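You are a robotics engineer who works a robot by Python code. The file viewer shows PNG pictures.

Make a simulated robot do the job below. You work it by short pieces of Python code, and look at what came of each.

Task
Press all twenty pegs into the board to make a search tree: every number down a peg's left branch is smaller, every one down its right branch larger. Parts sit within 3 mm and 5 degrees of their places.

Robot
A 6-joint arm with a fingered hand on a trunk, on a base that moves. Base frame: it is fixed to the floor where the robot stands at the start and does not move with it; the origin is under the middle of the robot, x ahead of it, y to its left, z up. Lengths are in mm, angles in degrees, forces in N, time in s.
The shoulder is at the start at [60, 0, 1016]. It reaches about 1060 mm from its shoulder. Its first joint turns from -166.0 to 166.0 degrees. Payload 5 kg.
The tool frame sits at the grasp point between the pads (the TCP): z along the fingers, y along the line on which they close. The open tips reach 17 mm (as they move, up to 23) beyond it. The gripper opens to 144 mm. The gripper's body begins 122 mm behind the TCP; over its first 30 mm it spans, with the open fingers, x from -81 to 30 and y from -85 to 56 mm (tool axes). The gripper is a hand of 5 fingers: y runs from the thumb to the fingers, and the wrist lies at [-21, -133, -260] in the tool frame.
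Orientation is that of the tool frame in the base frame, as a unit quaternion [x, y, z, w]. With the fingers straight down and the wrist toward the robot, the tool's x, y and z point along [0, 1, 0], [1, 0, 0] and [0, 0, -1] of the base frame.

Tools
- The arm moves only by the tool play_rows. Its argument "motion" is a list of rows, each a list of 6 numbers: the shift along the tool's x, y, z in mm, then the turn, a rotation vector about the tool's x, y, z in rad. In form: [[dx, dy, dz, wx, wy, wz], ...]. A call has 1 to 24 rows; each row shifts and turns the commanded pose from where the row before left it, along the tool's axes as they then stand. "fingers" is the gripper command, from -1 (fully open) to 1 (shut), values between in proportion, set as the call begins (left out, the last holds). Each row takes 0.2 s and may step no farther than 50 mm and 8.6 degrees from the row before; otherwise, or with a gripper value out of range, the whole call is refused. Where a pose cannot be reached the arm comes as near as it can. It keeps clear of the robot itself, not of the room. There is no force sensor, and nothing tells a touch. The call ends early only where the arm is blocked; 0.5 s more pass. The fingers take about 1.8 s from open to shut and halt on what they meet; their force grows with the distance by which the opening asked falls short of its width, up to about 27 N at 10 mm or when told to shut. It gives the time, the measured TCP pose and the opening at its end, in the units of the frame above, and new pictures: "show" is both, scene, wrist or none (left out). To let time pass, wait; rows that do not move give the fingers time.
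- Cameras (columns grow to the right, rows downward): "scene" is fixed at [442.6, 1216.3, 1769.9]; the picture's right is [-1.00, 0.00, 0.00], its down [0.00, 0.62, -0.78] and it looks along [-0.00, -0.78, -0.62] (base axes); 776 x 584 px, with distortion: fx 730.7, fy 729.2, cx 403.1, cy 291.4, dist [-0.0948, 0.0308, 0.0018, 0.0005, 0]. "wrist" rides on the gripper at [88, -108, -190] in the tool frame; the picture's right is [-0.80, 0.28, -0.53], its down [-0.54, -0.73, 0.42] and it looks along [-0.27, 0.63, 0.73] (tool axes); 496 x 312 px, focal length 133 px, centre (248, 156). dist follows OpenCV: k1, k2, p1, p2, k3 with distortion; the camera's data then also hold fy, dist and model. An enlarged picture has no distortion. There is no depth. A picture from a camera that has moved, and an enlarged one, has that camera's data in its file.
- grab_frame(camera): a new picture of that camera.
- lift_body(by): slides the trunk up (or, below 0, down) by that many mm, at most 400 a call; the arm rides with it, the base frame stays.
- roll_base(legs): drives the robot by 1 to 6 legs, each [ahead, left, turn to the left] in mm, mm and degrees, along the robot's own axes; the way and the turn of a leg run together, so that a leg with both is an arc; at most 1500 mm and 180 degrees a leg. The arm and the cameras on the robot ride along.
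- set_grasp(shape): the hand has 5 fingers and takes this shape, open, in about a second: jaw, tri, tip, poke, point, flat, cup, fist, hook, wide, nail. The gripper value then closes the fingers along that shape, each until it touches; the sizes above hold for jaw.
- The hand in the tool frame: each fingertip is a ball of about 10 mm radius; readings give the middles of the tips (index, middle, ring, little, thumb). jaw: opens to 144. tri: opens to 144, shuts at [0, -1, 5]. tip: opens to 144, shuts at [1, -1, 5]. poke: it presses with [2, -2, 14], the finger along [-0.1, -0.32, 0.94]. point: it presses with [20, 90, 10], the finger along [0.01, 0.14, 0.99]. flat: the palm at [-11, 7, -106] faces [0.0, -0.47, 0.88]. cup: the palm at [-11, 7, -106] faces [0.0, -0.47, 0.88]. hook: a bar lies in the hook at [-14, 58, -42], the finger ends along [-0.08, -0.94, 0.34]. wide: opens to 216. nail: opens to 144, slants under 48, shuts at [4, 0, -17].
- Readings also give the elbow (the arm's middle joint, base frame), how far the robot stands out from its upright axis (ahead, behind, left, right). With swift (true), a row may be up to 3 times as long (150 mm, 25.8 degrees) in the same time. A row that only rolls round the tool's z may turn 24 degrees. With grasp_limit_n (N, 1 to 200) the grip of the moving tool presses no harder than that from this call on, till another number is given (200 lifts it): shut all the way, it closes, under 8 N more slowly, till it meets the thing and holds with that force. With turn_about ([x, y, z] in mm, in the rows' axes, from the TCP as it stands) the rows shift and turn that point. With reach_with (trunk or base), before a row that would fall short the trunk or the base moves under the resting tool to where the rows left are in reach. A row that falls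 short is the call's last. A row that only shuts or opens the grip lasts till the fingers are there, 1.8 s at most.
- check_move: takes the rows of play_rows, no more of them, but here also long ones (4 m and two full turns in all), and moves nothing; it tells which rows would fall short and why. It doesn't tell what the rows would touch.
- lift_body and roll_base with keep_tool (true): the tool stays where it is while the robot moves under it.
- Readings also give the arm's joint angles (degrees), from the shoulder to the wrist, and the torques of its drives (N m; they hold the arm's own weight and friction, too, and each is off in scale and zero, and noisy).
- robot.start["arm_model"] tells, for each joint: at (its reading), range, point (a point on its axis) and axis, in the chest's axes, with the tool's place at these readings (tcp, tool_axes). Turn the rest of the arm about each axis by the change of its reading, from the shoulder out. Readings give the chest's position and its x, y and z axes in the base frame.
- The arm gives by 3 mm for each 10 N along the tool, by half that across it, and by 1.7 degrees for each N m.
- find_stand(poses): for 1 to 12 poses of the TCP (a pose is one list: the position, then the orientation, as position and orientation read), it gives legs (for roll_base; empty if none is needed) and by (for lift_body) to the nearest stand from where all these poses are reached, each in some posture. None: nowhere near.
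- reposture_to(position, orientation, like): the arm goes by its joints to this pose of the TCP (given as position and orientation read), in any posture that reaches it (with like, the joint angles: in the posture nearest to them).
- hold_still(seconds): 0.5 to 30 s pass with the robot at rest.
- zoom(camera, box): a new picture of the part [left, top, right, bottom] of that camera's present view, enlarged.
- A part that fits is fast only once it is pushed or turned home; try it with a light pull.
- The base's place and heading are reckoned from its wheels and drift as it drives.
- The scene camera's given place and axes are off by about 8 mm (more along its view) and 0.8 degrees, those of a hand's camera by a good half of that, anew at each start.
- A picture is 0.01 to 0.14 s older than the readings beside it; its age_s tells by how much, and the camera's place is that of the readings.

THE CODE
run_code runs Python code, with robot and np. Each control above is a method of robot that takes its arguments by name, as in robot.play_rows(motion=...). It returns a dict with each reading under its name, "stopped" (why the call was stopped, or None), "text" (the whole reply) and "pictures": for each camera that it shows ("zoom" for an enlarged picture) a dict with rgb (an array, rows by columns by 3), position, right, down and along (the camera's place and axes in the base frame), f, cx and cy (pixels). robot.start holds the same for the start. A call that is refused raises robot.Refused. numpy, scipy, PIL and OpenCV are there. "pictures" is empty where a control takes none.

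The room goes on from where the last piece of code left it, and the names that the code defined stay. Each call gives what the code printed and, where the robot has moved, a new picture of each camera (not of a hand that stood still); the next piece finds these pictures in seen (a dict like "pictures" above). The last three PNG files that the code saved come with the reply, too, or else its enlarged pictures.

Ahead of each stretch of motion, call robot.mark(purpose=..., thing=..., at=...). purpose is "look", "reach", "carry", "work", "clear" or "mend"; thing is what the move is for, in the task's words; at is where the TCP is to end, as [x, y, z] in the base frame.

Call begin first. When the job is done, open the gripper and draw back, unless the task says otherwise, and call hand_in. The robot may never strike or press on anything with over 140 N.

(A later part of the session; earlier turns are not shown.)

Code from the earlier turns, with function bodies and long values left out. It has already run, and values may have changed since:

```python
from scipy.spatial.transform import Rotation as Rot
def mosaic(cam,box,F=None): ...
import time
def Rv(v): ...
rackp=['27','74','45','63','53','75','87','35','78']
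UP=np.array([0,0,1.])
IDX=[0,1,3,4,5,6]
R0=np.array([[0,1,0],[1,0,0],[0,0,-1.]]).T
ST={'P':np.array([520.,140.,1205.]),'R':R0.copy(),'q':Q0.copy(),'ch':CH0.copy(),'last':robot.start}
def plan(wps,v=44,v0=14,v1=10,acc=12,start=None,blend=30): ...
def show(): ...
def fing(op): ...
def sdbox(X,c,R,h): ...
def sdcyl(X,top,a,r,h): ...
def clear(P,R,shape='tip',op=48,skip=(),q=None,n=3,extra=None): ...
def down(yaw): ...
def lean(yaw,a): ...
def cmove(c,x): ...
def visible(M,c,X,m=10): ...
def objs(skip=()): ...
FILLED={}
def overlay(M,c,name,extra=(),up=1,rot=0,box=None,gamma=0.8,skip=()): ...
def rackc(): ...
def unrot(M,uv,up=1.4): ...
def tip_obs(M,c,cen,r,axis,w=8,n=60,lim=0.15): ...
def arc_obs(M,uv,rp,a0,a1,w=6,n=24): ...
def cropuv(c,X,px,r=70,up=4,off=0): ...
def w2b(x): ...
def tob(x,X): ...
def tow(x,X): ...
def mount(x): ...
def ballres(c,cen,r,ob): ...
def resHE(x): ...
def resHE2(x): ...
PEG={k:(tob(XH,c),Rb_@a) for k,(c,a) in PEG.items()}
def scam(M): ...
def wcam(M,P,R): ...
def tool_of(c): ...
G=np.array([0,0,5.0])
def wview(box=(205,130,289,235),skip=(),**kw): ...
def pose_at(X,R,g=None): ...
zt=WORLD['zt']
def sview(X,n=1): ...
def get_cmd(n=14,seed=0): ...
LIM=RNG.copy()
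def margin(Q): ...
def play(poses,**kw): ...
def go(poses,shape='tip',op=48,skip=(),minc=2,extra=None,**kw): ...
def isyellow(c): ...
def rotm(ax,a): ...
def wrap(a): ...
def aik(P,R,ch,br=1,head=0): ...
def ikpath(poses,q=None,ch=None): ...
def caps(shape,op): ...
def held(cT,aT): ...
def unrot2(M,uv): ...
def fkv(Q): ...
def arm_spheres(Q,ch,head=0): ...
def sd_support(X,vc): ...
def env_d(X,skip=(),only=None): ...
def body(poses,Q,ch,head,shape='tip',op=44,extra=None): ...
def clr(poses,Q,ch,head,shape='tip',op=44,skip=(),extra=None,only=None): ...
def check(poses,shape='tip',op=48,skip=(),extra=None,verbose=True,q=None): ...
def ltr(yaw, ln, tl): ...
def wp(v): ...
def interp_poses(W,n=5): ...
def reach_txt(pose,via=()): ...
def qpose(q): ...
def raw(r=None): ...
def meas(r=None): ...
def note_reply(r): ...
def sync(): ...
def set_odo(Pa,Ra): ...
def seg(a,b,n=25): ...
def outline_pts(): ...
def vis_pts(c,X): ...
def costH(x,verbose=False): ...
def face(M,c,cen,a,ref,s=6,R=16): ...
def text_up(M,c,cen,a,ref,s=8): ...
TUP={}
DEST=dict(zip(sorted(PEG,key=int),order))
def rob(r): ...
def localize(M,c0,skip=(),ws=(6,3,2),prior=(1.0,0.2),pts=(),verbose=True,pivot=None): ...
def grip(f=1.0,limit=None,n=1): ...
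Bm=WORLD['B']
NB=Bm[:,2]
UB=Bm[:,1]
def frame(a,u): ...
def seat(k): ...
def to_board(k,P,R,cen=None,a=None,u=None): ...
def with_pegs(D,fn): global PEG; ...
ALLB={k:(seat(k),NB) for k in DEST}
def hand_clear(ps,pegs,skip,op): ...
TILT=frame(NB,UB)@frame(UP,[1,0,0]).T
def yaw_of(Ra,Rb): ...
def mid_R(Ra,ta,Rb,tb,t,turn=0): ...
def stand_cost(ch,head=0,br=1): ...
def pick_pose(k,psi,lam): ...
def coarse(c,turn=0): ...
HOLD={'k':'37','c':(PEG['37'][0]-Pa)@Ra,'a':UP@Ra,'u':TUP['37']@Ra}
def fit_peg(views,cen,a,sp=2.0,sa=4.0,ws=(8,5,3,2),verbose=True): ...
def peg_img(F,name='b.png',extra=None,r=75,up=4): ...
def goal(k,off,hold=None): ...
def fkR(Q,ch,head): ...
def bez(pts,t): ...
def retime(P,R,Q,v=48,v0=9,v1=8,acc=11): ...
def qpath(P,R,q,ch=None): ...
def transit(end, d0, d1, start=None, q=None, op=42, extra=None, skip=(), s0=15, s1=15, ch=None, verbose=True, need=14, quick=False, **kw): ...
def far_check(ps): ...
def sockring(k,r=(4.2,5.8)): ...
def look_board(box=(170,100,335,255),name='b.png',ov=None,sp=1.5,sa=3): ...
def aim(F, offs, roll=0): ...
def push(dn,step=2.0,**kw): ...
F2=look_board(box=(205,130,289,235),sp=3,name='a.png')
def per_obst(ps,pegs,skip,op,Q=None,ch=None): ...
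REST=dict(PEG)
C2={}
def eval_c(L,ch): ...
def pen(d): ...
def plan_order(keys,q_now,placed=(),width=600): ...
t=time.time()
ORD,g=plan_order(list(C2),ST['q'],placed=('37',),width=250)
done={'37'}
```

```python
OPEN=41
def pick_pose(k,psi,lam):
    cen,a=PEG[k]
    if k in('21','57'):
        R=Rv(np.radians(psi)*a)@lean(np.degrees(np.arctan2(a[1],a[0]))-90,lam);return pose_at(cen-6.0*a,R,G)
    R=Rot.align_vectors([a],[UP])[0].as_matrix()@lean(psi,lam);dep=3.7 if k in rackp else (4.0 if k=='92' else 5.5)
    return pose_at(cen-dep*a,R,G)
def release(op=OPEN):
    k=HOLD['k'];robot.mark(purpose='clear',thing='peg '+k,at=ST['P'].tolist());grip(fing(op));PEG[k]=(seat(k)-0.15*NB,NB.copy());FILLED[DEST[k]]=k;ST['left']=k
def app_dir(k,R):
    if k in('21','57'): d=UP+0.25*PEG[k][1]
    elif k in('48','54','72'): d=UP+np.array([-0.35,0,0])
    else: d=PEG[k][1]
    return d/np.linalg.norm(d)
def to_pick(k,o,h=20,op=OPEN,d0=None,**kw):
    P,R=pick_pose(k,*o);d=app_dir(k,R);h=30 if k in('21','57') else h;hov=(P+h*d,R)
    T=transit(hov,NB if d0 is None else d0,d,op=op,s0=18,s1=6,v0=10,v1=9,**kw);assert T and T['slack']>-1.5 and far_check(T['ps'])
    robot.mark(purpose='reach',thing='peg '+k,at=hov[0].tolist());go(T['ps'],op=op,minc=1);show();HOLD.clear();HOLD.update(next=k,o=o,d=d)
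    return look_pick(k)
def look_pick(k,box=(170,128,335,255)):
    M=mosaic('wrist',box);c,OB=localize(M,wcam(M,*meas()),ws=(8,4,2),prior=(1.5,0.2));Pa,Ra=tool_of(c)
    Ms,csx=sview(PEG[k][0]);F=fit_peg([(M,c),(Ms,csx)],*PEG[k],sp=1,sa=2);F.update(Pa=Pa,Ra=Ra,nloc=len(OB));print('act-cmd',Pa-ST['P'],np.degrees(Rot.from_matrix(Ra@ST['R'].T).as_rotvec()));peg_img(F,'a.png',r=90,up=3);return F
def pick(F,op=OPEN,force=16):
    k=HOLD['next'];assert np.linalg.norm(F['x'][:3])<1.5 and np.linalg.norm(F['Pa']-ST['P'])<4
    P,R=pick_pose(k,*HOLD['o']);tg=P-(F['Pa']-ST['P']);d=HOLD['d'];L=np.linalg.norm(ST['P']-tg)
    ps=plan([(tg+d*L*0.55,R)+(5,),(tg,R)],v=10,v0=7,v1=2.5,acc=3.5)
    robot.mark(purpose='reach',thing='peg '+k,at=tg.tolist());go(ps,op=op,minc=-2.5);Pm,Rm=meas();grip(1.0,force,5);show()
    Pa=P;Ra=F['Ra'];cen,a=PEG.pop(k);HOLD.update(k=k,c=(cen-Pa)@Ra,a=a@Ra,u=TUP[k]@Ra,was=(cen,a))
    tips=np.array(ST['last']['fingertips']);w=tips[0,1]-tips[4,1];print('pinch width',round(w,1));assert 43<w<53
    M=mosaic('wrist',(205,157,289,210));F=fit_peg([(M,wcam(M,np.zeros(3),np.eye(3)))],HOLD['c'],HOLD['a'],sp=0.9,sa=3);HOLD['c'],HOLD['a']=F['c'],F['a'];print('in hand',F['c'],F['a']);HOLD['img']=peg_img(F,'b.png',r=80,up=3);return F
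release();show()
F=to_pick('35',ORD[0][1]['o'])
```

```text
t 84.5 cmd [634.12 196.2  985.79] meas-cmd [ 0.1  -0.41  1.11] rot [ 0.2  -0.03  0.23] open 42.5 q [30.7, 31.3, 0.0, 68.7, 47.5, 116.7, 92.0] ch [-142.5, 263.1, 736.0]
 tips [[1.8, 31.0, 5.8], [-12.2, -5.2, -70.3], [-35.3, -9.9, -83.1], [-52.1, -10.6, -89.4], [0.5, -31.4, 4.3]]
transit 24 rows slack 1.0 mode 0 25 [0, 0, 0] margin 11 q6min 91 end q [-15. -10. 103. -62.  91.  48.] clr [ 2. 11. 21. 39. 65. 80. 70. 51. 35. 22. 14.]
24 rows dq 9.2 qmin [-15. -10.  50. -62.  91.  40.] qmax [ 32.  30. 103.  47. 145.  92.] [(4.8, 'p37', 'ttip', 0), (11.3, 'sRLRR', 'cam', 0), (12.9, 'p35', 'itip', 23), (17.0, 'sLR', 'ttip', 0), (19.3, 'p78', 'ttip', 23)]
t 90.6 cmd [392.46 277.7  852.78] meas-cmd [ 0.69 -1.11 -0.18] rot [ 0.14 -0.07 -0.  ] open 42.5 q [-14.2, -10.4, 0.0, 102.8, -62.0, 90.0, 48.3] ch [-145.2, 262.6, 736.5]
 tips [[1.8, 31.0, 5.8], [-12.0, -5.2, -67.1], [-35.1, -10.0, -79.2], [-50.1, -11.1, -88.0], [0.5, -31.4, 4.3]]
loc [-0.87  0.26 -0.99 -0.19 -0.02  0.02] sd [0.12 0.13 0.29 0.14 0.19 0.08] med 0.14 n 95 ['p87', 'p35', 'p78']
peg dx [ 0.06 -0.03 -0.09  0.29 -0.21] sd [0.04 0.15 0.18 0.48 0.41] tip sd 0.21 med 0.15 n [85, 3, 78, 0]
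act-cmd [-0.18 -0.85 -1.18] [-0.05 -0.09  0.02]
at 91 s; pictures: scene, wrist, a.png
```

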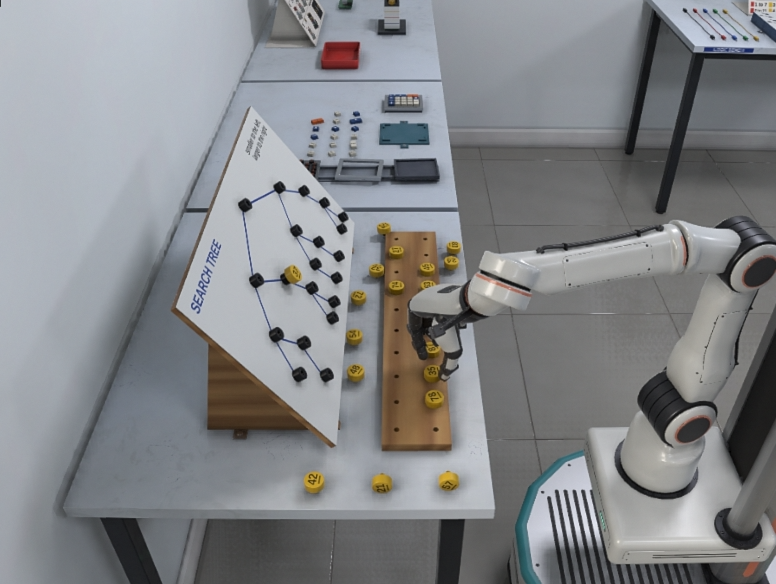

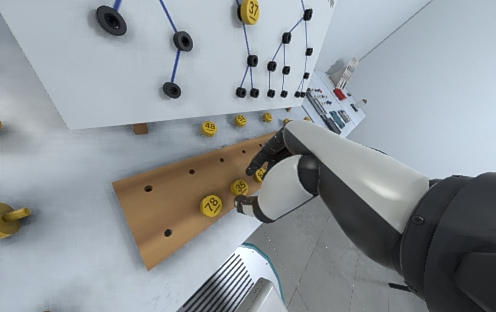

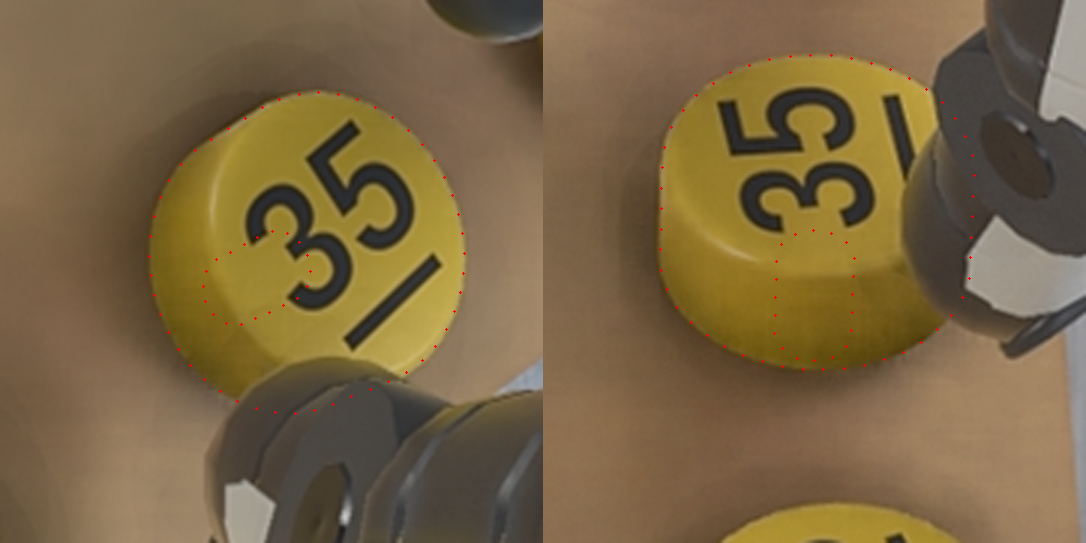

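```python
BIG=(100,12,340,262)
def to_socket(h=24,**kw):
    k=HOLD['k'];ex=held(HOLD['c'],HOLD['a']);hov=goal(k,h);R=ST['R']
    d0=HOLD['d'] if k not in rackp else HOLD['was'][1]
    T=transit(hov,d0,NB,op=28,extra=ex,s0=20,s1=6,v0=6,v1=9,acc=10,**kw);assert T and T['slack']>-1.5 and far_check(T['ps'])
    robot.mark(purpose='carry',thing='peg '+k,at=hov[0].tolist());go(T['ps'],op=28,extra=ex,minc=-50 if k in rackp else 0);show()
    F=look_board(BIG,'c.png',sp=1.0,sa=2.5);HOLD['c'],HOLD['a']=(F['c']-F['Pa'])@F['Ra'],F['a']@F['Ra']
    M,c=F['views'][0] if (F['views'][0][1][0]-F['c'])@F['a']>110 else F['views'][1]
    u=text_up(M,c,F['c'],F['a'],UB);F['roll']=float(np.degrees(np.arctan2(-u@Bm[:,0],u@UB)));print('text angle',F['roll']);return F
F=pick(F)
F=to_socket()
```

```text
4 rows dq 1.0 qmin [-15. -10. 103. -62.  88.  49.] qmax [-15. -10. 105. -62.  90.  51.] [(1.1, 'rack', 'itip', 3), (6.3, 'p35', 'itip', 2), (11.4, 'p78', 'ttip', 3), (15.7, 'p87', 'itip', 3), (19.0, 'table', 'itip', 3)]
t 94.2 cmd [392.63 278.54 833.96] meas-cmd [ 0.31 -0.75  1.64] rot [-0.15 -0.29  0.14] open 24.0 q [-14.5, -10.3, 0.0, 105.1, -61.9, 87.7, 50.7] ch [-145.3, 262.6, 736.6]
 tips [[0.1, 21.3, 6.3], [-11.4, -4.2, -82.6], [-35.8, -7.0, -92.2], [-52.1, -8.2, -99.4], [-0.1, -25.3, 3.7]]
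pinch width 46.6
peg dx [ 0.2  -1.25  1.21  0.32  1.98] sd [0.2  0.29 0.51 0.8  1.04] tip sd 0.63 med 0.17 n [67, 3]
in hand [ 0.16 -1.04  2.52] [-0.    0.04 -1.  ]
transit 13 rows slack 1.0 mode 0 25 [0, 0, 0] margin 11 q6min 59 end q [-13.   6.  82. -87.  59. 109.] clr [-12.  11.  30.  58.  92.  92.  72.  63.  40.  24.  14.]
13 rows dq 7.3 qmin [-17. -10.  82. -87.  59.  48.] qmax [-13.   6. 104. -62.  91. 109.] [(-6.9, 'rack', 'held', 0), (11.1, 'table', 'held', 0), (11.8, 'sL', 'held', 12), (15.3, 'p78', 'ttip', 0), (20.4, 'p87', 'itip', 0)]
t 97.9 cmd [ 648.89  271.98 1060.54] meas-cmd [1.16 0.01 0.06] rot [ 0.   -0.05  0.02] open 23.9 q [-13.1, 5.6, 0.0, 81.8, -86.8, 58.7, 108.8] ch [-144.9, 262.7, 736.5]
 tips [[0.1, 21.3, 6.3], [-12.2, -2.6, -83.1], [-36.8, -6.6, -93.3], [-52.2, -7.1, -100.9], [-0.1, -25.3, 3.7]]
loc [-0.75 -1.12 -0.04 -0.13 -0.07 -0.11] sd [0.14 0.15 0.16 0.04 0.03 0.04] med 0.14 n 234 ['s0', 'sL', 'sLL', 'sLRR', 'sLRRL', 'sLRRR', 'sRLLR', 'sRR', 'p72', 'p54']
peg dx [ 0.48 -0.3  -0.48 -0.63  0.95] sd [0.05 0.1  0.08 0.29 0.26] tip sd 0.13 med 0.16 n [63, 5, 62, 13]
tip vs socket mouth [ 1.83  0.4  11.03] top vs seat [ 1.33  0.06 23.02] tilt [-1.1  -0.74] act-cmd [ 1.12  0.24 -0.31] in hand [-0.09 -0.97  3.18] [-0.01  0.02 -1.  ]
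text angle 1.0263524128112154
at 98 s; pictures: scene, wrist, b.png, c.png
```

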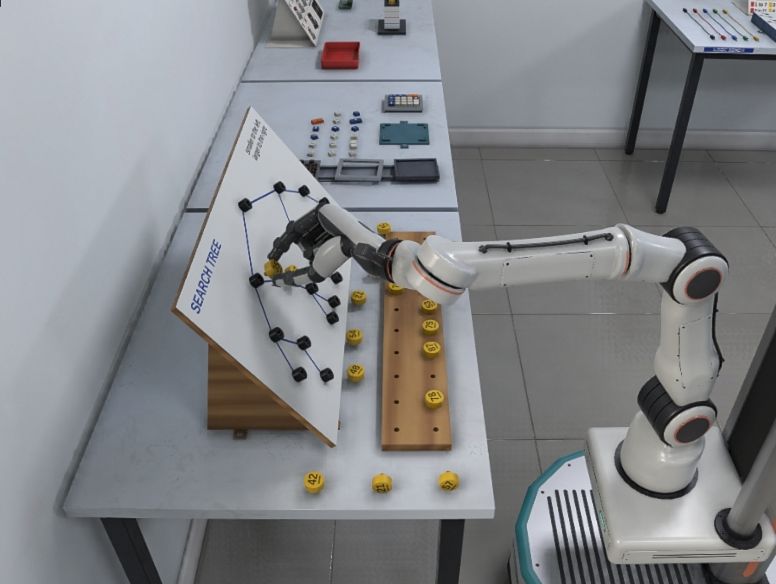

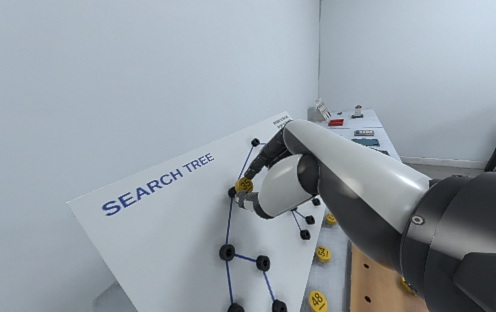

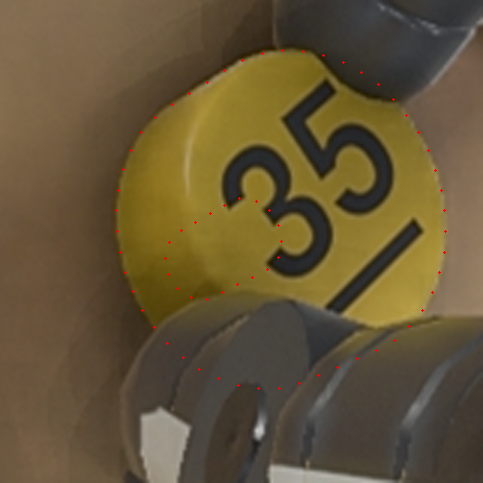

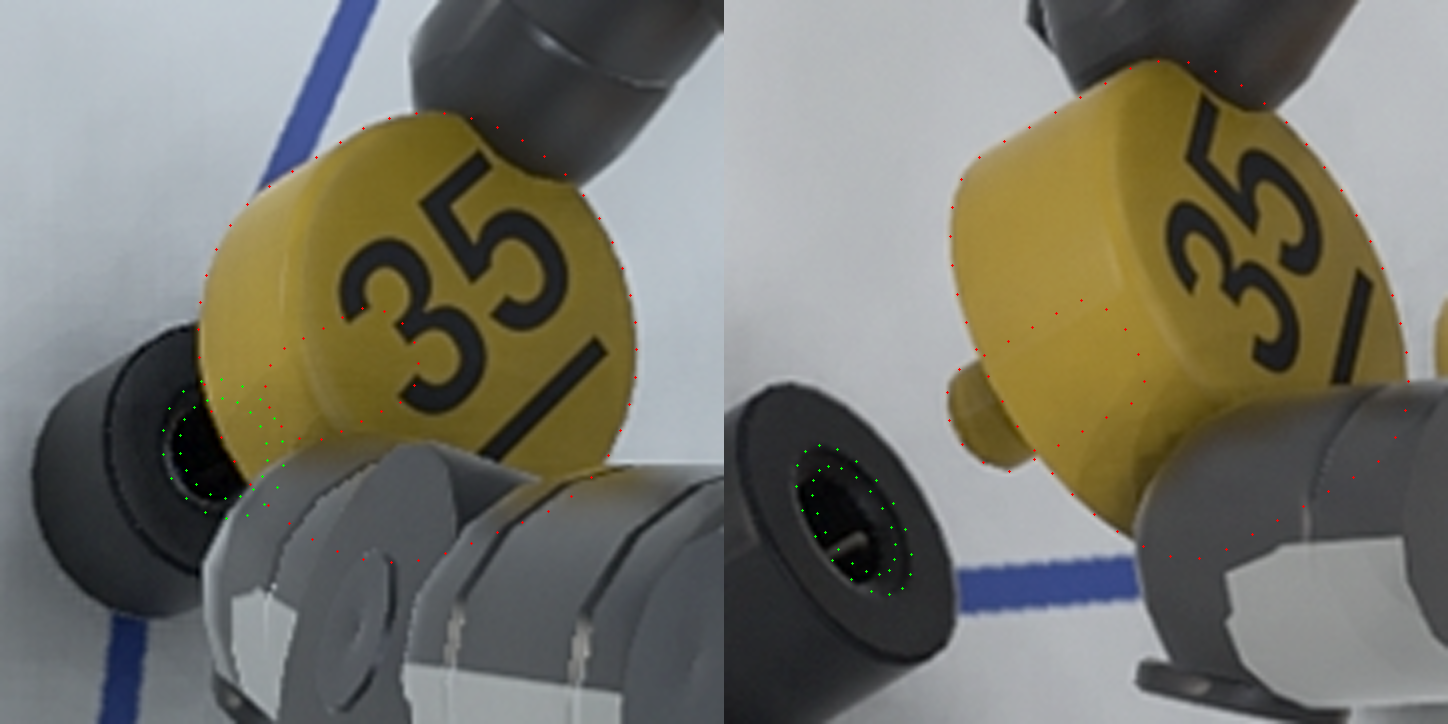

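```python
def relook(name='b.png',box=(205,130,335,290),sp=2.5):
    F=look_board(box,name,sp=sp,sa=4);HOLD['c'],HOLD['a']=(F['c']-F['Pa'])@F['Ra'],F['a']@F['Ra'];return F
ps=aim(F,[18,14.5,12,9.5,7,5,4],roll=-F['roll'])
robot.mark(purpose='work',thing='peg 35',at=ps[-1][0].tolist())
go(ps,op=28,skip=('sL',));show();print(ST['last']['joint torques'])
F2=relook()
```

```text
7 rows dq 2.5 qmin [-13.   7.  79. -85.  58. 108.] qmax [-13.   8.  80. -84.  59. 109.] [(20.6, 'board', 'itip', 6), (52.6, 'sLL', 'ttip', 6), (63.7, 'p37', 'r2', 6), (73.5, 'sLR', 'itip', 6), (78.2, 'suppL', 'ttip', 6)]
t 99.6 cmd [ 664.45  273.42 1049.63] meas-cmd [ 0.59 -0.14  2.57] rot [-0.06 -0.29  0.09] open 24.0 q [-12.5, 7.8, 0.0, 79.9, -84.5, 57.5, 108.8] ch [-145.1, 262.7, 736.6]
 tips [[0.1, 21.3, 6.3], [-12.2, -2.6, -83.1], [-36.8, -6.6, -93.3], [-52.2, -7.1, -100.9], [-0.1, -25.3, 3.7]]
[-1.47, -21.67, 0.62, -17.71, -2.41, -1.5, -0.06]
loc [-1.5  -0.6  -1.56 -0.04 -0.08  0.01] sd [0.11 0.08 0.19 0.05 0.03 0.04] med 0.15 n 203 ['s0', 'sLL', 'sLLR', 'sLRR', 'sLRRL', 'sLRRR', 'sRLLR', 'p54']
peg dx [-0.21  0.04  0.07  0.43  0.29] sd [0.06 0.09 0.08 0.36 0.27] tip sd 0.13 med 0.17 n [64, 5, 68, 1]
tip vs socket mouth [-0.42 -0.   -6.13] top vs seat [-0.47  0.08  5.87] tilt [-0.11  0.19] act-cmd [0.73 0.3  1.33] in hand [-0.08 -1.04  2.97] [ 0.    0.02 -1.  ]
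at 100 s; pictures: scene, wrist, b.png
```

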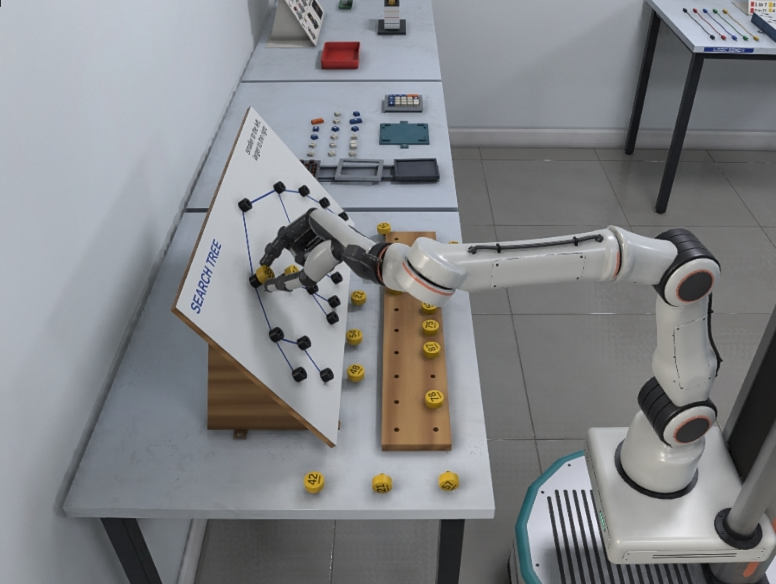

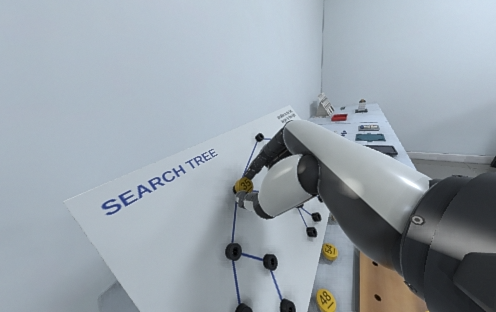

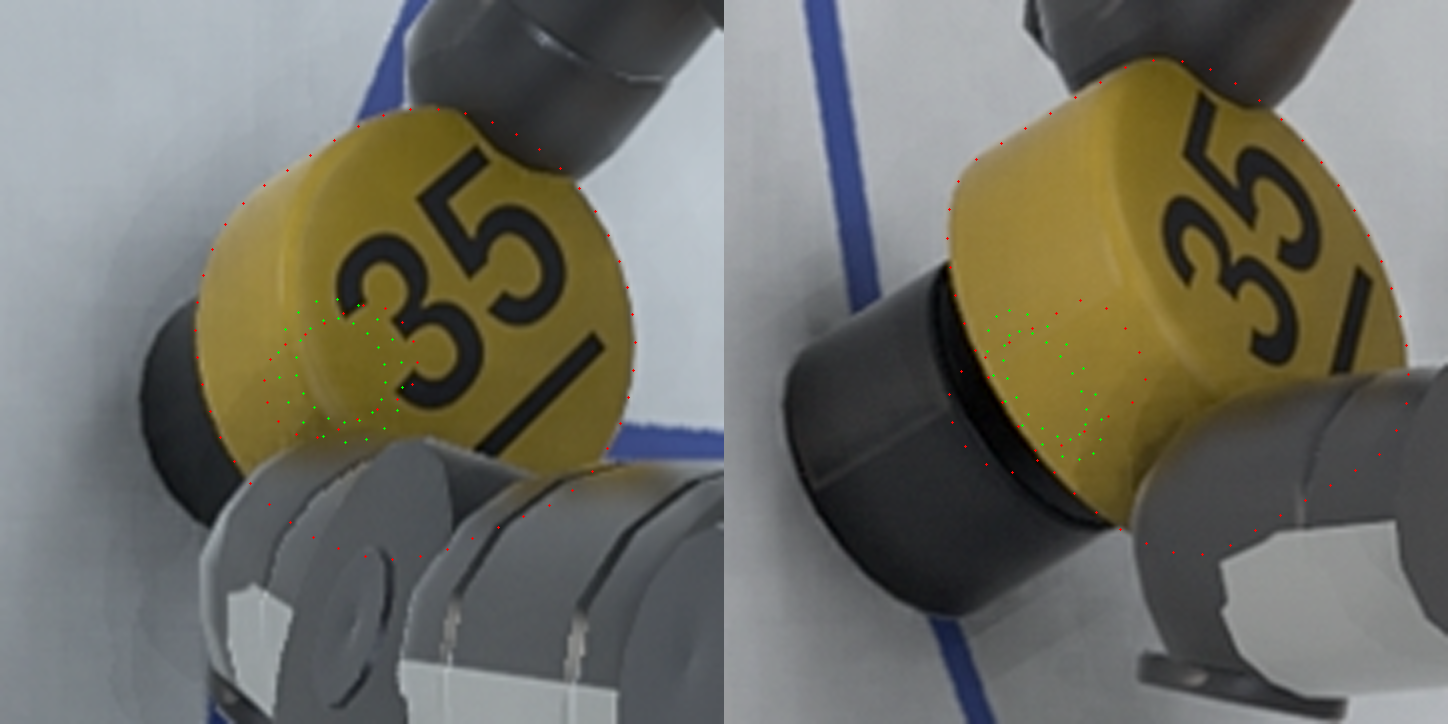

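```python
P_=ST['P'].copy();ps=[(P_+NB*(o-4),ST['R']) for o in(1.5,-1,-3,-4.5,-5.5,-5.5)]
robot.mark(purpose='work',thing='peg 35',at=ps[-1][0].tolist())
play(ps);show();print(ST['last']['joint torques']);F2=relook('a.png')
push(-6.7,2.5);show();print(ST['last']['joint torques']);F3=relook()
```

```text
t 100.8 cmd [ 672.24  273.51 1044.19] meas-cmd [-3.19 -0.43  4.51] rot [-0.01 -0.25  0.24] open 23.8 q [-12.2, 8.7, 0.0, 79.3, -84.5, 57.0, 109.1] ch [-145.6, 262.8, 736.6]
 tips [[0.1, 21.3, 6.3], [-12.2, -2.6, -83.1], [-36.8, -6.6, -93.3], [-52.2, -7.1, -100.9], [-0.1, -25.3, 3.7]]
[0.04, -19.99, 0.56, -16.73, -2.49, -1.94, -0.01]
loc [ 0.07 -0.62 -1.48 -0.02 -0.11 -0.09] sd [0.1  0.09 0.2  0.05 0.03 0.04] med 0.15 n 187 ['s0', 'sLL', 'sLLR', 'sLRR', 'sLRRL', 'sLRRR', 'sRLLR', 'p54']
peg dx [-0.53  0.09 -0.02  0.24 -0.42] sd [0.06 0.1  0.08 0.38 0.29] tip sd 0.13 med 0.2 n [65, 4, 68, 0]
tip vs socket mouth [ -0.41  -0.02 -12.22] top vs seat [-0.24  0.17 -0.22] tilt [0.39 0.42] act-cmd [1.02 0.68 4.31] in hand [-0.32 -1.2   2.54] [ 0.    0.02 -1.  ]
t 101.7 cmd [ 666.75  273.45 1048.03] meas-cmd [ 1.   -1.07 -1.23] rot [ 0.02 -0.17  0.13] open 23.8 q [-12.3, 8.3, 0.0, 79.7, -84.5, 57.1, 109.1] ch [-142.6, 262.8, 736.4]
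 tips [[0.1, 21.3, 6.3], [-12.2, -2.6, -83.1], [-36.8, -6.6, -93.3], [-52.2, -7.1, -100.9], [-0.1, -25.3, 3.7]]
[-0.52, -24.42, 0.69, -17.83, -2.78, -1.06, -0.05]
loc [ 0.28 -0.11  0.23 -0.12 -0.11  0.02] sd [0.1  0.09 0.19 0.05 0.03 0.04] med 0.14 n 188 ['s0', 'sLL', 'sLLR', 'sLRR', 'sLRRL', 'sLRRR', 'sRLLR', 'p54']
peg dx [ 0.94  0.13  0.07 -0.56 -0.33] sd [0.06 0.1  0.08 0.38 0.28] tip sd 0.13 med 0.2 n [66, 4, 70, 0]
tip vs socket mouth [ -0.45  -0.05 -12.17] top vs seat [-0.14 -0.08 -0.17] tilt [ 0.67 -0.05] act-cmd [ 1.19 -0.09 -1.61] in hand [ 0.2  -1.06  3.28] [-0.01  0.02 -1.  ]
at 102 s; pictures: scene, wrist, a.png, b.png
```

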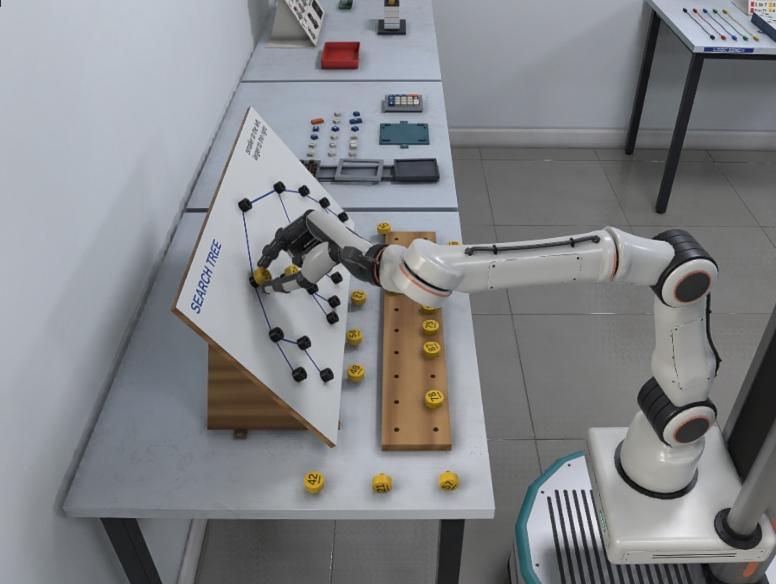

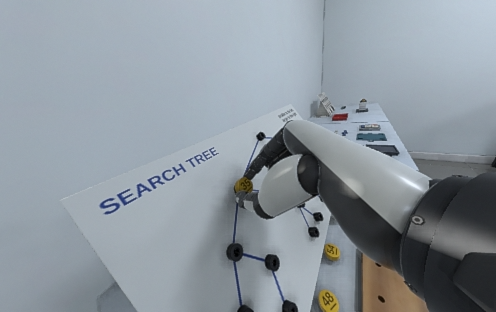

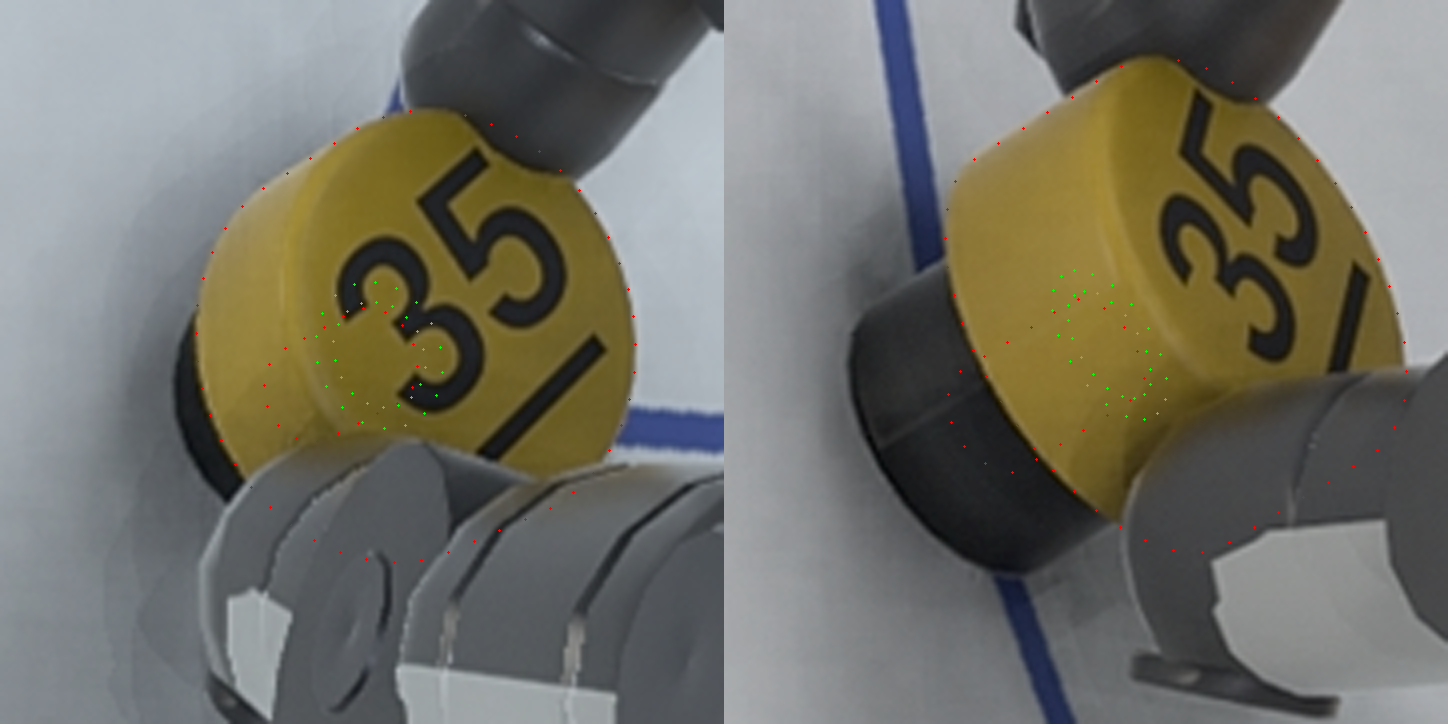

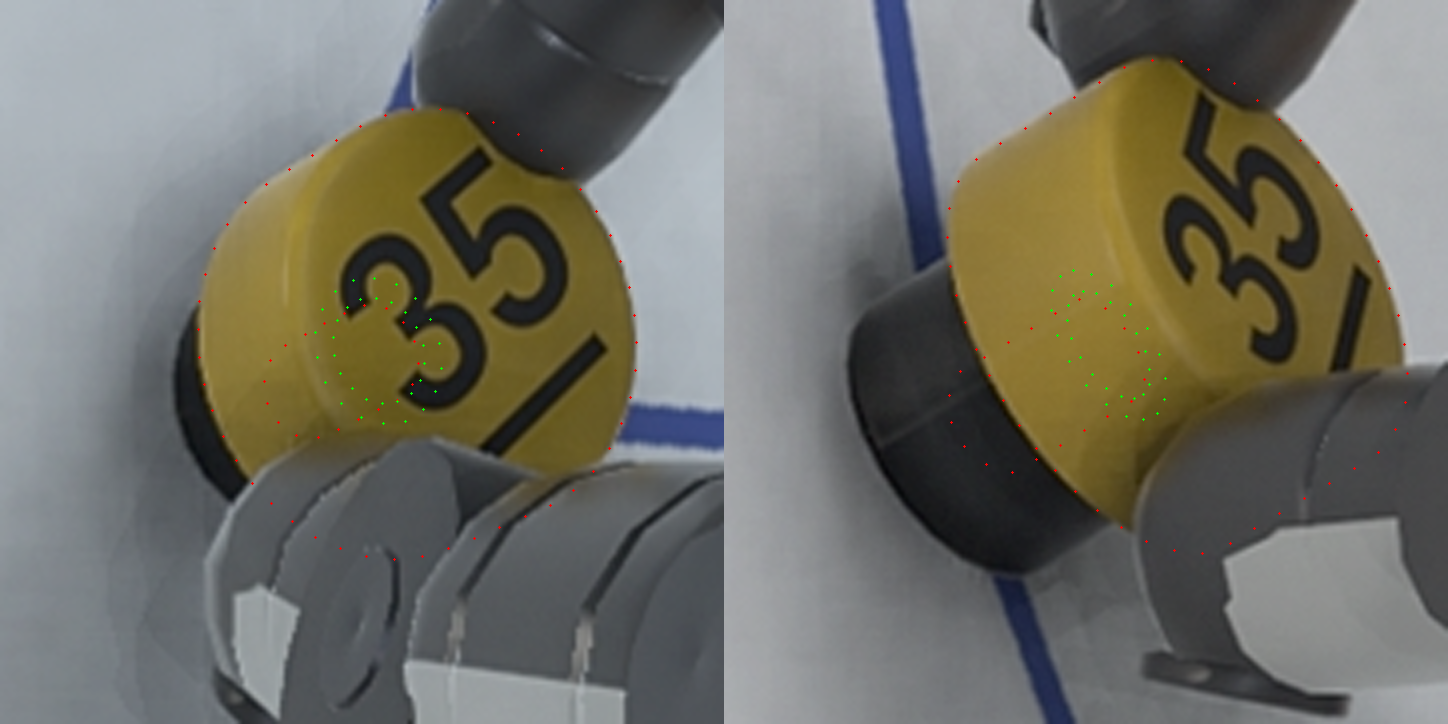

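```python
Ms,csx=sview([430,518,zt+16])
for k in('57','21'):
    Fq=fit_peg([(Ms,csx)],*PEG[k],sp=1,sa=2);u=text_up(Ms,csx,Fq['c'],Fq['a'],[1,0,0]);print(k,u,TUP[k])
def look_pick(k,box=BIG):
    M=mosaic('wrist',box);c,OB=localize(M,wcam(M,*meas()),ws=(8,4,2),prior=(1.5,0.2));Pa,Ra=tool_of(c)
    Ms,csx=sview(PEG[k][0]);F=fit_peg([(M,c),(Ms,csx)],*PEG[k],sp=1,sa=2);F.update(Pa=Pa,Ra=Ra,nloc=len(OB));print('act-cmd',Pa-ST['P'],np.degrees(Rot.from_matrix(Ra@ST['R'].T).as_rotvec()));peg_img(F,'a.png',r=90,up=3);return F
def insert(F,over=6.0):
    k=HOLD['k'];assert np.linalg.norm(F['tip'][:2])<5 and F['sdt']<0.7 and abs(F['roll'])<12 and np.abs(F['tilt']).max()<8
    ps=aim(F,[18,14.5,12,9.5,6.5,3.5,0.5,-2,-4.2,-over,-over,-3,0,1.2],roll=-F['roll'])
    robot.mark(purpose='work',thing='peg '+k,at=ps[-1][0].tolist());go(ps,op=28,skip=('s'+DEST[k],),minc=-3);show();F2=relook('b.png')
    ok=F2['top'][2]<0.5 and np.abs(F2['top'][:2]).max()<1.2;print(k,'SEATED' if ok else 'NOT SEATED');return ok,F2
OO={o[0]:o[1]['o'] for o in ORD};print([o[0] for o in ORD])
release()
F=to_pick('57',OO['57'])
```

```text
peg dx [-0.15 -0.31 -0.37  0.48  0.06] sd [0.07 0.55 0.73 0.27 0.29] tip sd 0.79 med 0.13 n [93, 10]
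57 [0.89 0.04 0.45] [0.9  0.05 0.44]
peg dx [-0.08 -0.36 -0.54 -0.39  0.23] sd [0.05 0.55 0.73 0.27 0.29] tip sd 0.79 med 0.16 n [93, 10]
21 [ 0.99  0.01 -0.15] [ 0.99  0.01 -0.15]
['35', '57', '75', '72', '27', '63', '74', '45', '54', '87', '92', '53', '21', '83', '24', '48', '42', '78', '32']
transit 18 rows slack 1.0 mode 1 25 [0, 0, 0] margin 21 q6min 58 end q [-55.  16.  87. -99. 115.   1.] clr [ 6. 16. 24. 42. 67. 81. 98. 61. 32. 24. 19.]
18 rows dq 8.5 qmin [-55.   0.  80. -99.  58.   1.] qmax [-13.  16.  89. -83. 115. 108.] [(8.8, 'p35', 'ttip', 0), (17.4, 'p57', 'ttip', 17), (21.7, 'sL', 'ttip', 0), (27.6, 'board', 'ttip', 0), (33.9, 'table', 'itip', 17)]
t 108.0 cmd [373.52 521.29 846.65] meas-cmd [ 0.73 -0.9  -0.45] rot [ 0.1  -0.09 -0.07] open 39.4 q [-54.5, 15.3, 0.0, 87.6, -98.8, 114.2, 1.8] ch [-143.4, 262.6, 736.6]
 tips [[0.5, 31.2, 6.3], [-12.0, -5.1, -66.1], [-34.7, -9.9, -78.0], [-51.9, -10.9, -88.3], [0.2, -31.7, 4.8]]
loc [-0.59 -0.27 -0.94  0.04 -0.15  0.08] sd [0.15 0.18 0.1  0.01 0.04 0.02] med 0.28 n 429 ['p92', 'p27', 'p32', 'p74', 'p54', 'p48', 'p42', 'p83', 'p24', 'p45', 'p63', 'p53', 'p75', 'p87', 'p78', 'p57', 'p21']
peg dx [-0.32  0.68  0.27  0.53  0.9 ] sd [0.2  0.4  0.12 0.77 0.93] tip sd 0.49 med 0.2 n [92, 4, 0, 0]
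act-cmd [ 0.14 -1.16 -1.4 ] [ 0.13 -0.24  0.  ]
at 108 s; pictures: scene, wrist, a.png
```

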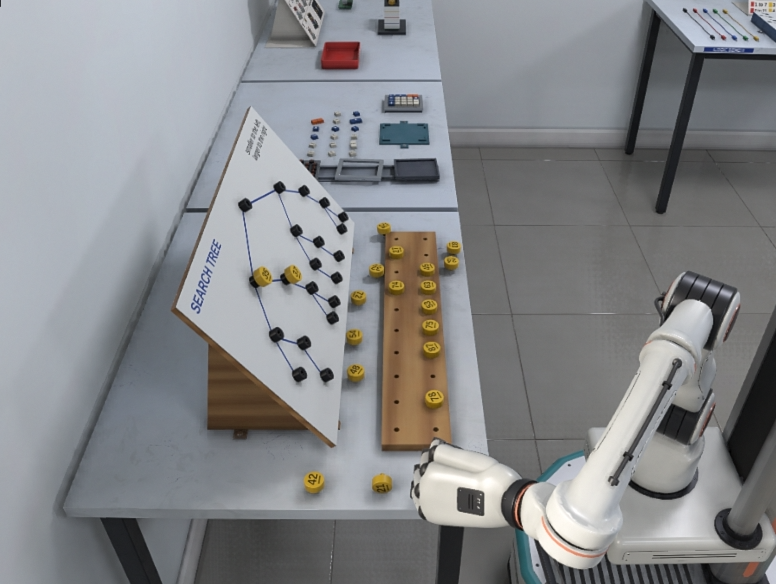

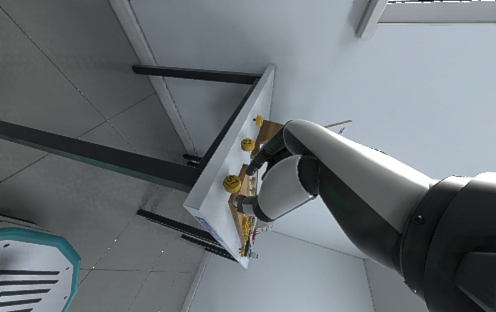

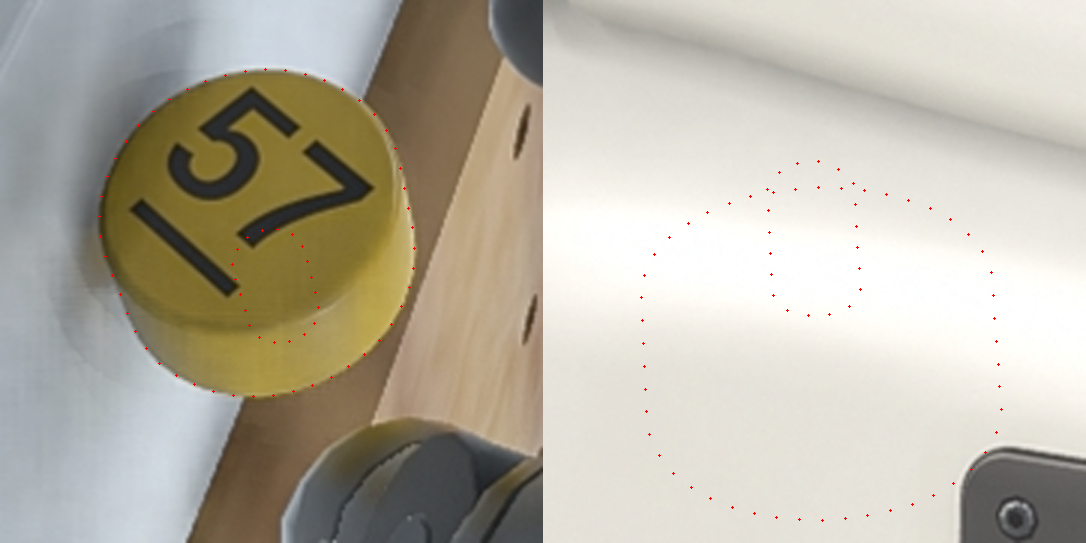

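```python
F=pick(F)
F=to_socket()
```

```text
5 rows dq 1.4 qmin [-55.  16.  88. -99. 111.   2.] qmax [-54.  16.  91. -97. 114.   6.] [(6.0, 'p57', 'ttip', 4), (6.2, 'table', 'itip', 4), (36.0, 'p21', 'idip', 4), (66.1, 'rack', 'itip', 4), (140.4, 'p42', 'idip', 4)]
t 111.3 cmd [373.54 515.1  818.97] meas-cmd [ 1.1  -0.3  -1.87] rot [ 0.06 -0.13 -0.14] open 23.3 q [-54.1, 15.2, 0.0, 91.6, -97.1, 111.0, 6.7] ch [-143.4, 262.6, 736.6]
 tips [[0.5, 20.9, 6.4], [-11.5, -5.6, -82.7], [-36.1, -8.4, -92.2], [-52.1, -8.2, -98.5], [0.2, -25.9, 3.5]]
pinch width 46.8
peg dx [ 0.65 -0.15 -0.04 -0.49 -2.69] sd [0.23 0.39 0.56 0.95 0.83] tip sd 0.35 med 0.27 n [59, 8]
in hand [ 4.4  -0.45  0.29] [ 0.63 -0.05 -0.78]
transit 21 rows slack 1.0 mode 1 25 [90, 0, 110] margin 3 q6min 38 end q [  44.   31.   69.   48.  108. -129.] clr [-1. 22. 42. 51. 67. 78. 70. 51. 42. 24. 14.]
21 rows dq 14.4 qmin [ -55.  -18.   69.  -98.   38. -129.] qmax [ 45.  31. 107.  49. 114.   9.] [(4.6, 'table', 'held', 0), (11.8, 'sRLLR', 'held', 20), (26.0, 'board', 'held', 20), (36.1, 'sRLL', 'itip', 20), (37.2, 'sRLR', 'l2', 20)]
t 116.6 cmd [546.44  57.23 901.43] meas-cmd [ 1.02 -1.3  -1.63] rot [-0.12  0.08 -0.09] open 23.3 q [44.5, 30.8, 0.0, 69.2, 48.0, 107.7, -128.6] ch [-142.9, 261.7, 735.7]
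 tips [[0.5, 20.9, 6.4], [-11.8, -2.9, -83.7], [-35.0, -5.8, -93.2], [-51.7, -8.0, -99.7], [1.1, -24.3, 4.7]]
loc [-0.84 -0.57 -0.08 -0.01 -0.08 -0.03] sd [0.09 0.07 0.08 0.02 0.02 0.01] med 0.27 n 593 ['s0', 'sLL', 'sLLL', 'sLLR', 'sLLRL', 'sLRR', 'sLRRL', 'sLRRR', 'sRLL', 'p74', 'p72', 'p54', 'p48', 'p42', 'p53', 'p21', 'p37', 'p35']
peg dx [-1.11  0.45 -0.08  2.74 -0.45] sd [0.06 0.06 0.05 0.42 0.29] tip sd 0.12 med 0.27 n [69, 7, 64, 18]
tip vs socket mouth [ 1.31 -2.96 11.77] top vs seat [ 1.45 -1.73 23.74] tilt [0.29 2.73] act-cmd [ 1.87 -1.31 -1.11] in hand [ 5.37 -0.67 -0.02] [ 0.6  -0.01 -0.8 ]
text angle 1.3748410287024064
at 117 s; pictures: scene, wrist, b.png, c.png
```

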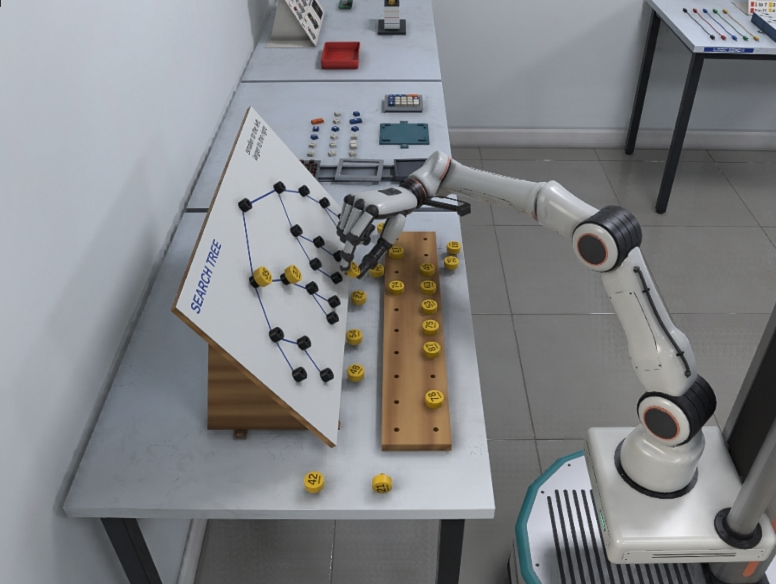

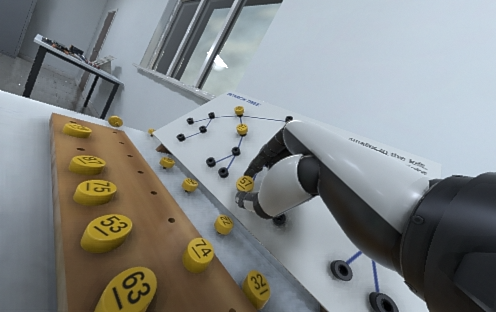

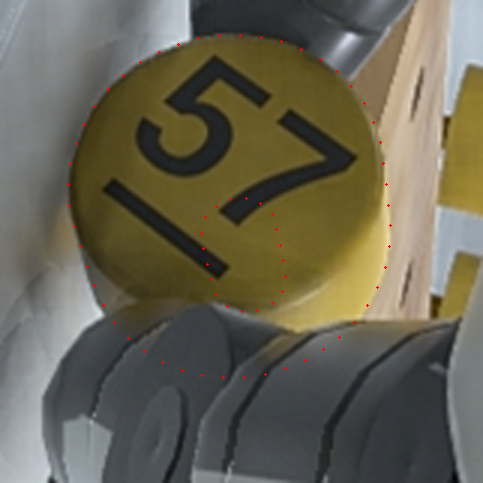

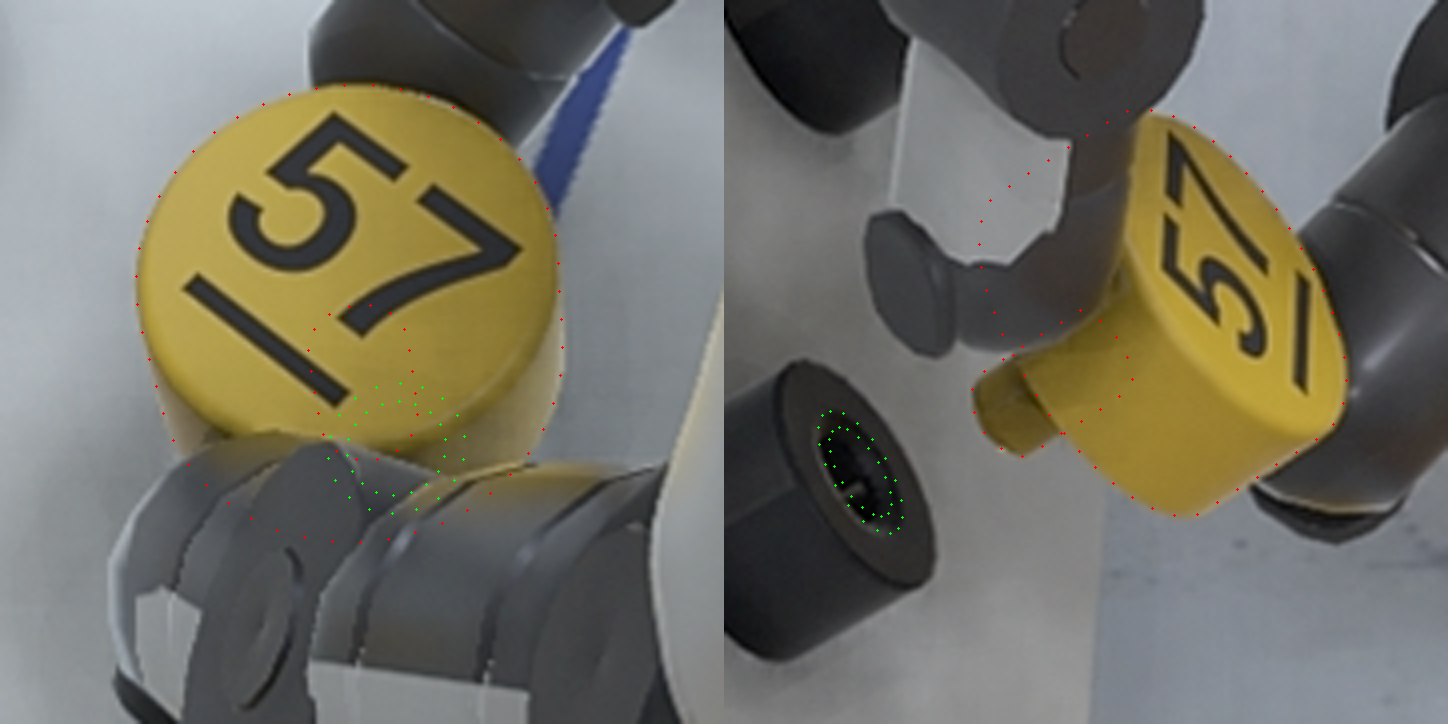

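```python
ok,F2=insert(F);assert ok
release();F=to_pick('75',OO['75'])
```

```text
14 rows dq 3.6 qmin [  43.   30.   70.   52.  105. -131.] qmax [  44.   33.   72.   53.  106. -131.] [(6.1, 'board', 'itip', 9), (11.5, 'sRLR', 'l2', 9), (13.4, 'sRLL', 'idip', 9), (27.4, 'p72', 'ttip', 9), (29.1, 'sRLRR', 'r2', 9)]
t 119.8 cmd [565.77  58.8  890.09] meas-cmd [ 2.49  0.62 -1.09] rot [-0.02 -0.09 -0.07] open 23.1 q [43.5, 32.5, 0.0, 70.0, 52.5, 105.1, -131.1] ch [-142.6, 261.7, 735.7]
 tips [[0.5, 20.9, 6.4], [-11.8, -2.9, -83.7], [-35.0, -5.8, -93.2], [-51.7, -8.0, -99.7], [1.1, -24.3, 4.7]]
loc [-0.72 -1.93 -1.09  0.02  0.   -0.12] sd [0.33 0.14 0.23 0.11 0.15 0.12] med 0.24 n 118 ['sLRR', 'sLRRR', 'sRLL', 'p72']
peg dx [-0.48 -0.3  -0.01  0.92 -0.07] sd [0.05 0.05 0.05 0.41 0.25] tip sd 0.13 med 0.19 n [61, 4, 71, 6]
tip vs socket mouth [ -0.26  -0.05 -11.93] top vs seat [-0.22  0.33  0.06] tilt [0.1  0.84] act-cmd [ 1.33 -0.78 -2.68] in hand [ 5.45 -0.98 -0.45] [ 0.6   0.01 -0.8 ]
57 SEATED
transit 10 rows slack 1.0 mode 1 25 [0, 0, 0] margin 18 q6min 87 end q [ 30.  -3.  95.   9.  87. -97.] clr [ 3. 12. 22. 35. 48. 49. 37. 32. 28. 21. 14.]
10 rows dq 7.5 qmin [  30.   -3.   72.    9.   87. -131.] qmax [ 45.  31.  95.  52. 106. -97.] [(4.6, 'p57', 'ttip', 0), (12.9, 'p75', 'itip', 9), (17.0, 'sRLLR', 'ttip', 0), (19.9, 'rack', 'itip', 9), (19.9, 'sRLL', 'itip', 0)]
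t 124.2 cmd [393.83 151.74 852.78] meas-cmd [ 1.67  0.55 -0.98] rot [-0.   -0.26  0.05] open 41.3 q [30.6, -2.8, 0.0, 95.3, 9.5, 87.3, -97.1] ch [-143.2, 262.2, 735.7]
 tips [[-0.1, 30.4, 6.0], [-12.1, -5.6, -66.7], [-34.9, -10.5, -78.9], [-51.2, -12.1, -88.8], [-0.5, -32.0, 4.2]]
loc [-1.07 -1.83 -0.21  0.2   0.06 -0.04] sd [0.05 0.05 0.07 0.01 0.02 0.01] med 0.18 n 510 ['sLL', 'sLLL', 'sLLR', 'sLLRL', 'p32', 'p74', 'p48', 'p42', 'p63', 'p53', 'p75', 'p87', 'p78', 'p21']
peg dx [ 0.06  0.06  0.01  0.2  -0.26] sd [0.05 0.05 0.06 0.5  0.34] tip sd 0.15 med 0.15 n [89, 0, 80, 7]
act-cmd [ 0.6  -1.27 -1.19] [ 0.19 -0.2   0.01]
at 124 s; pictures: scene, wrist, b.png, a.png
```

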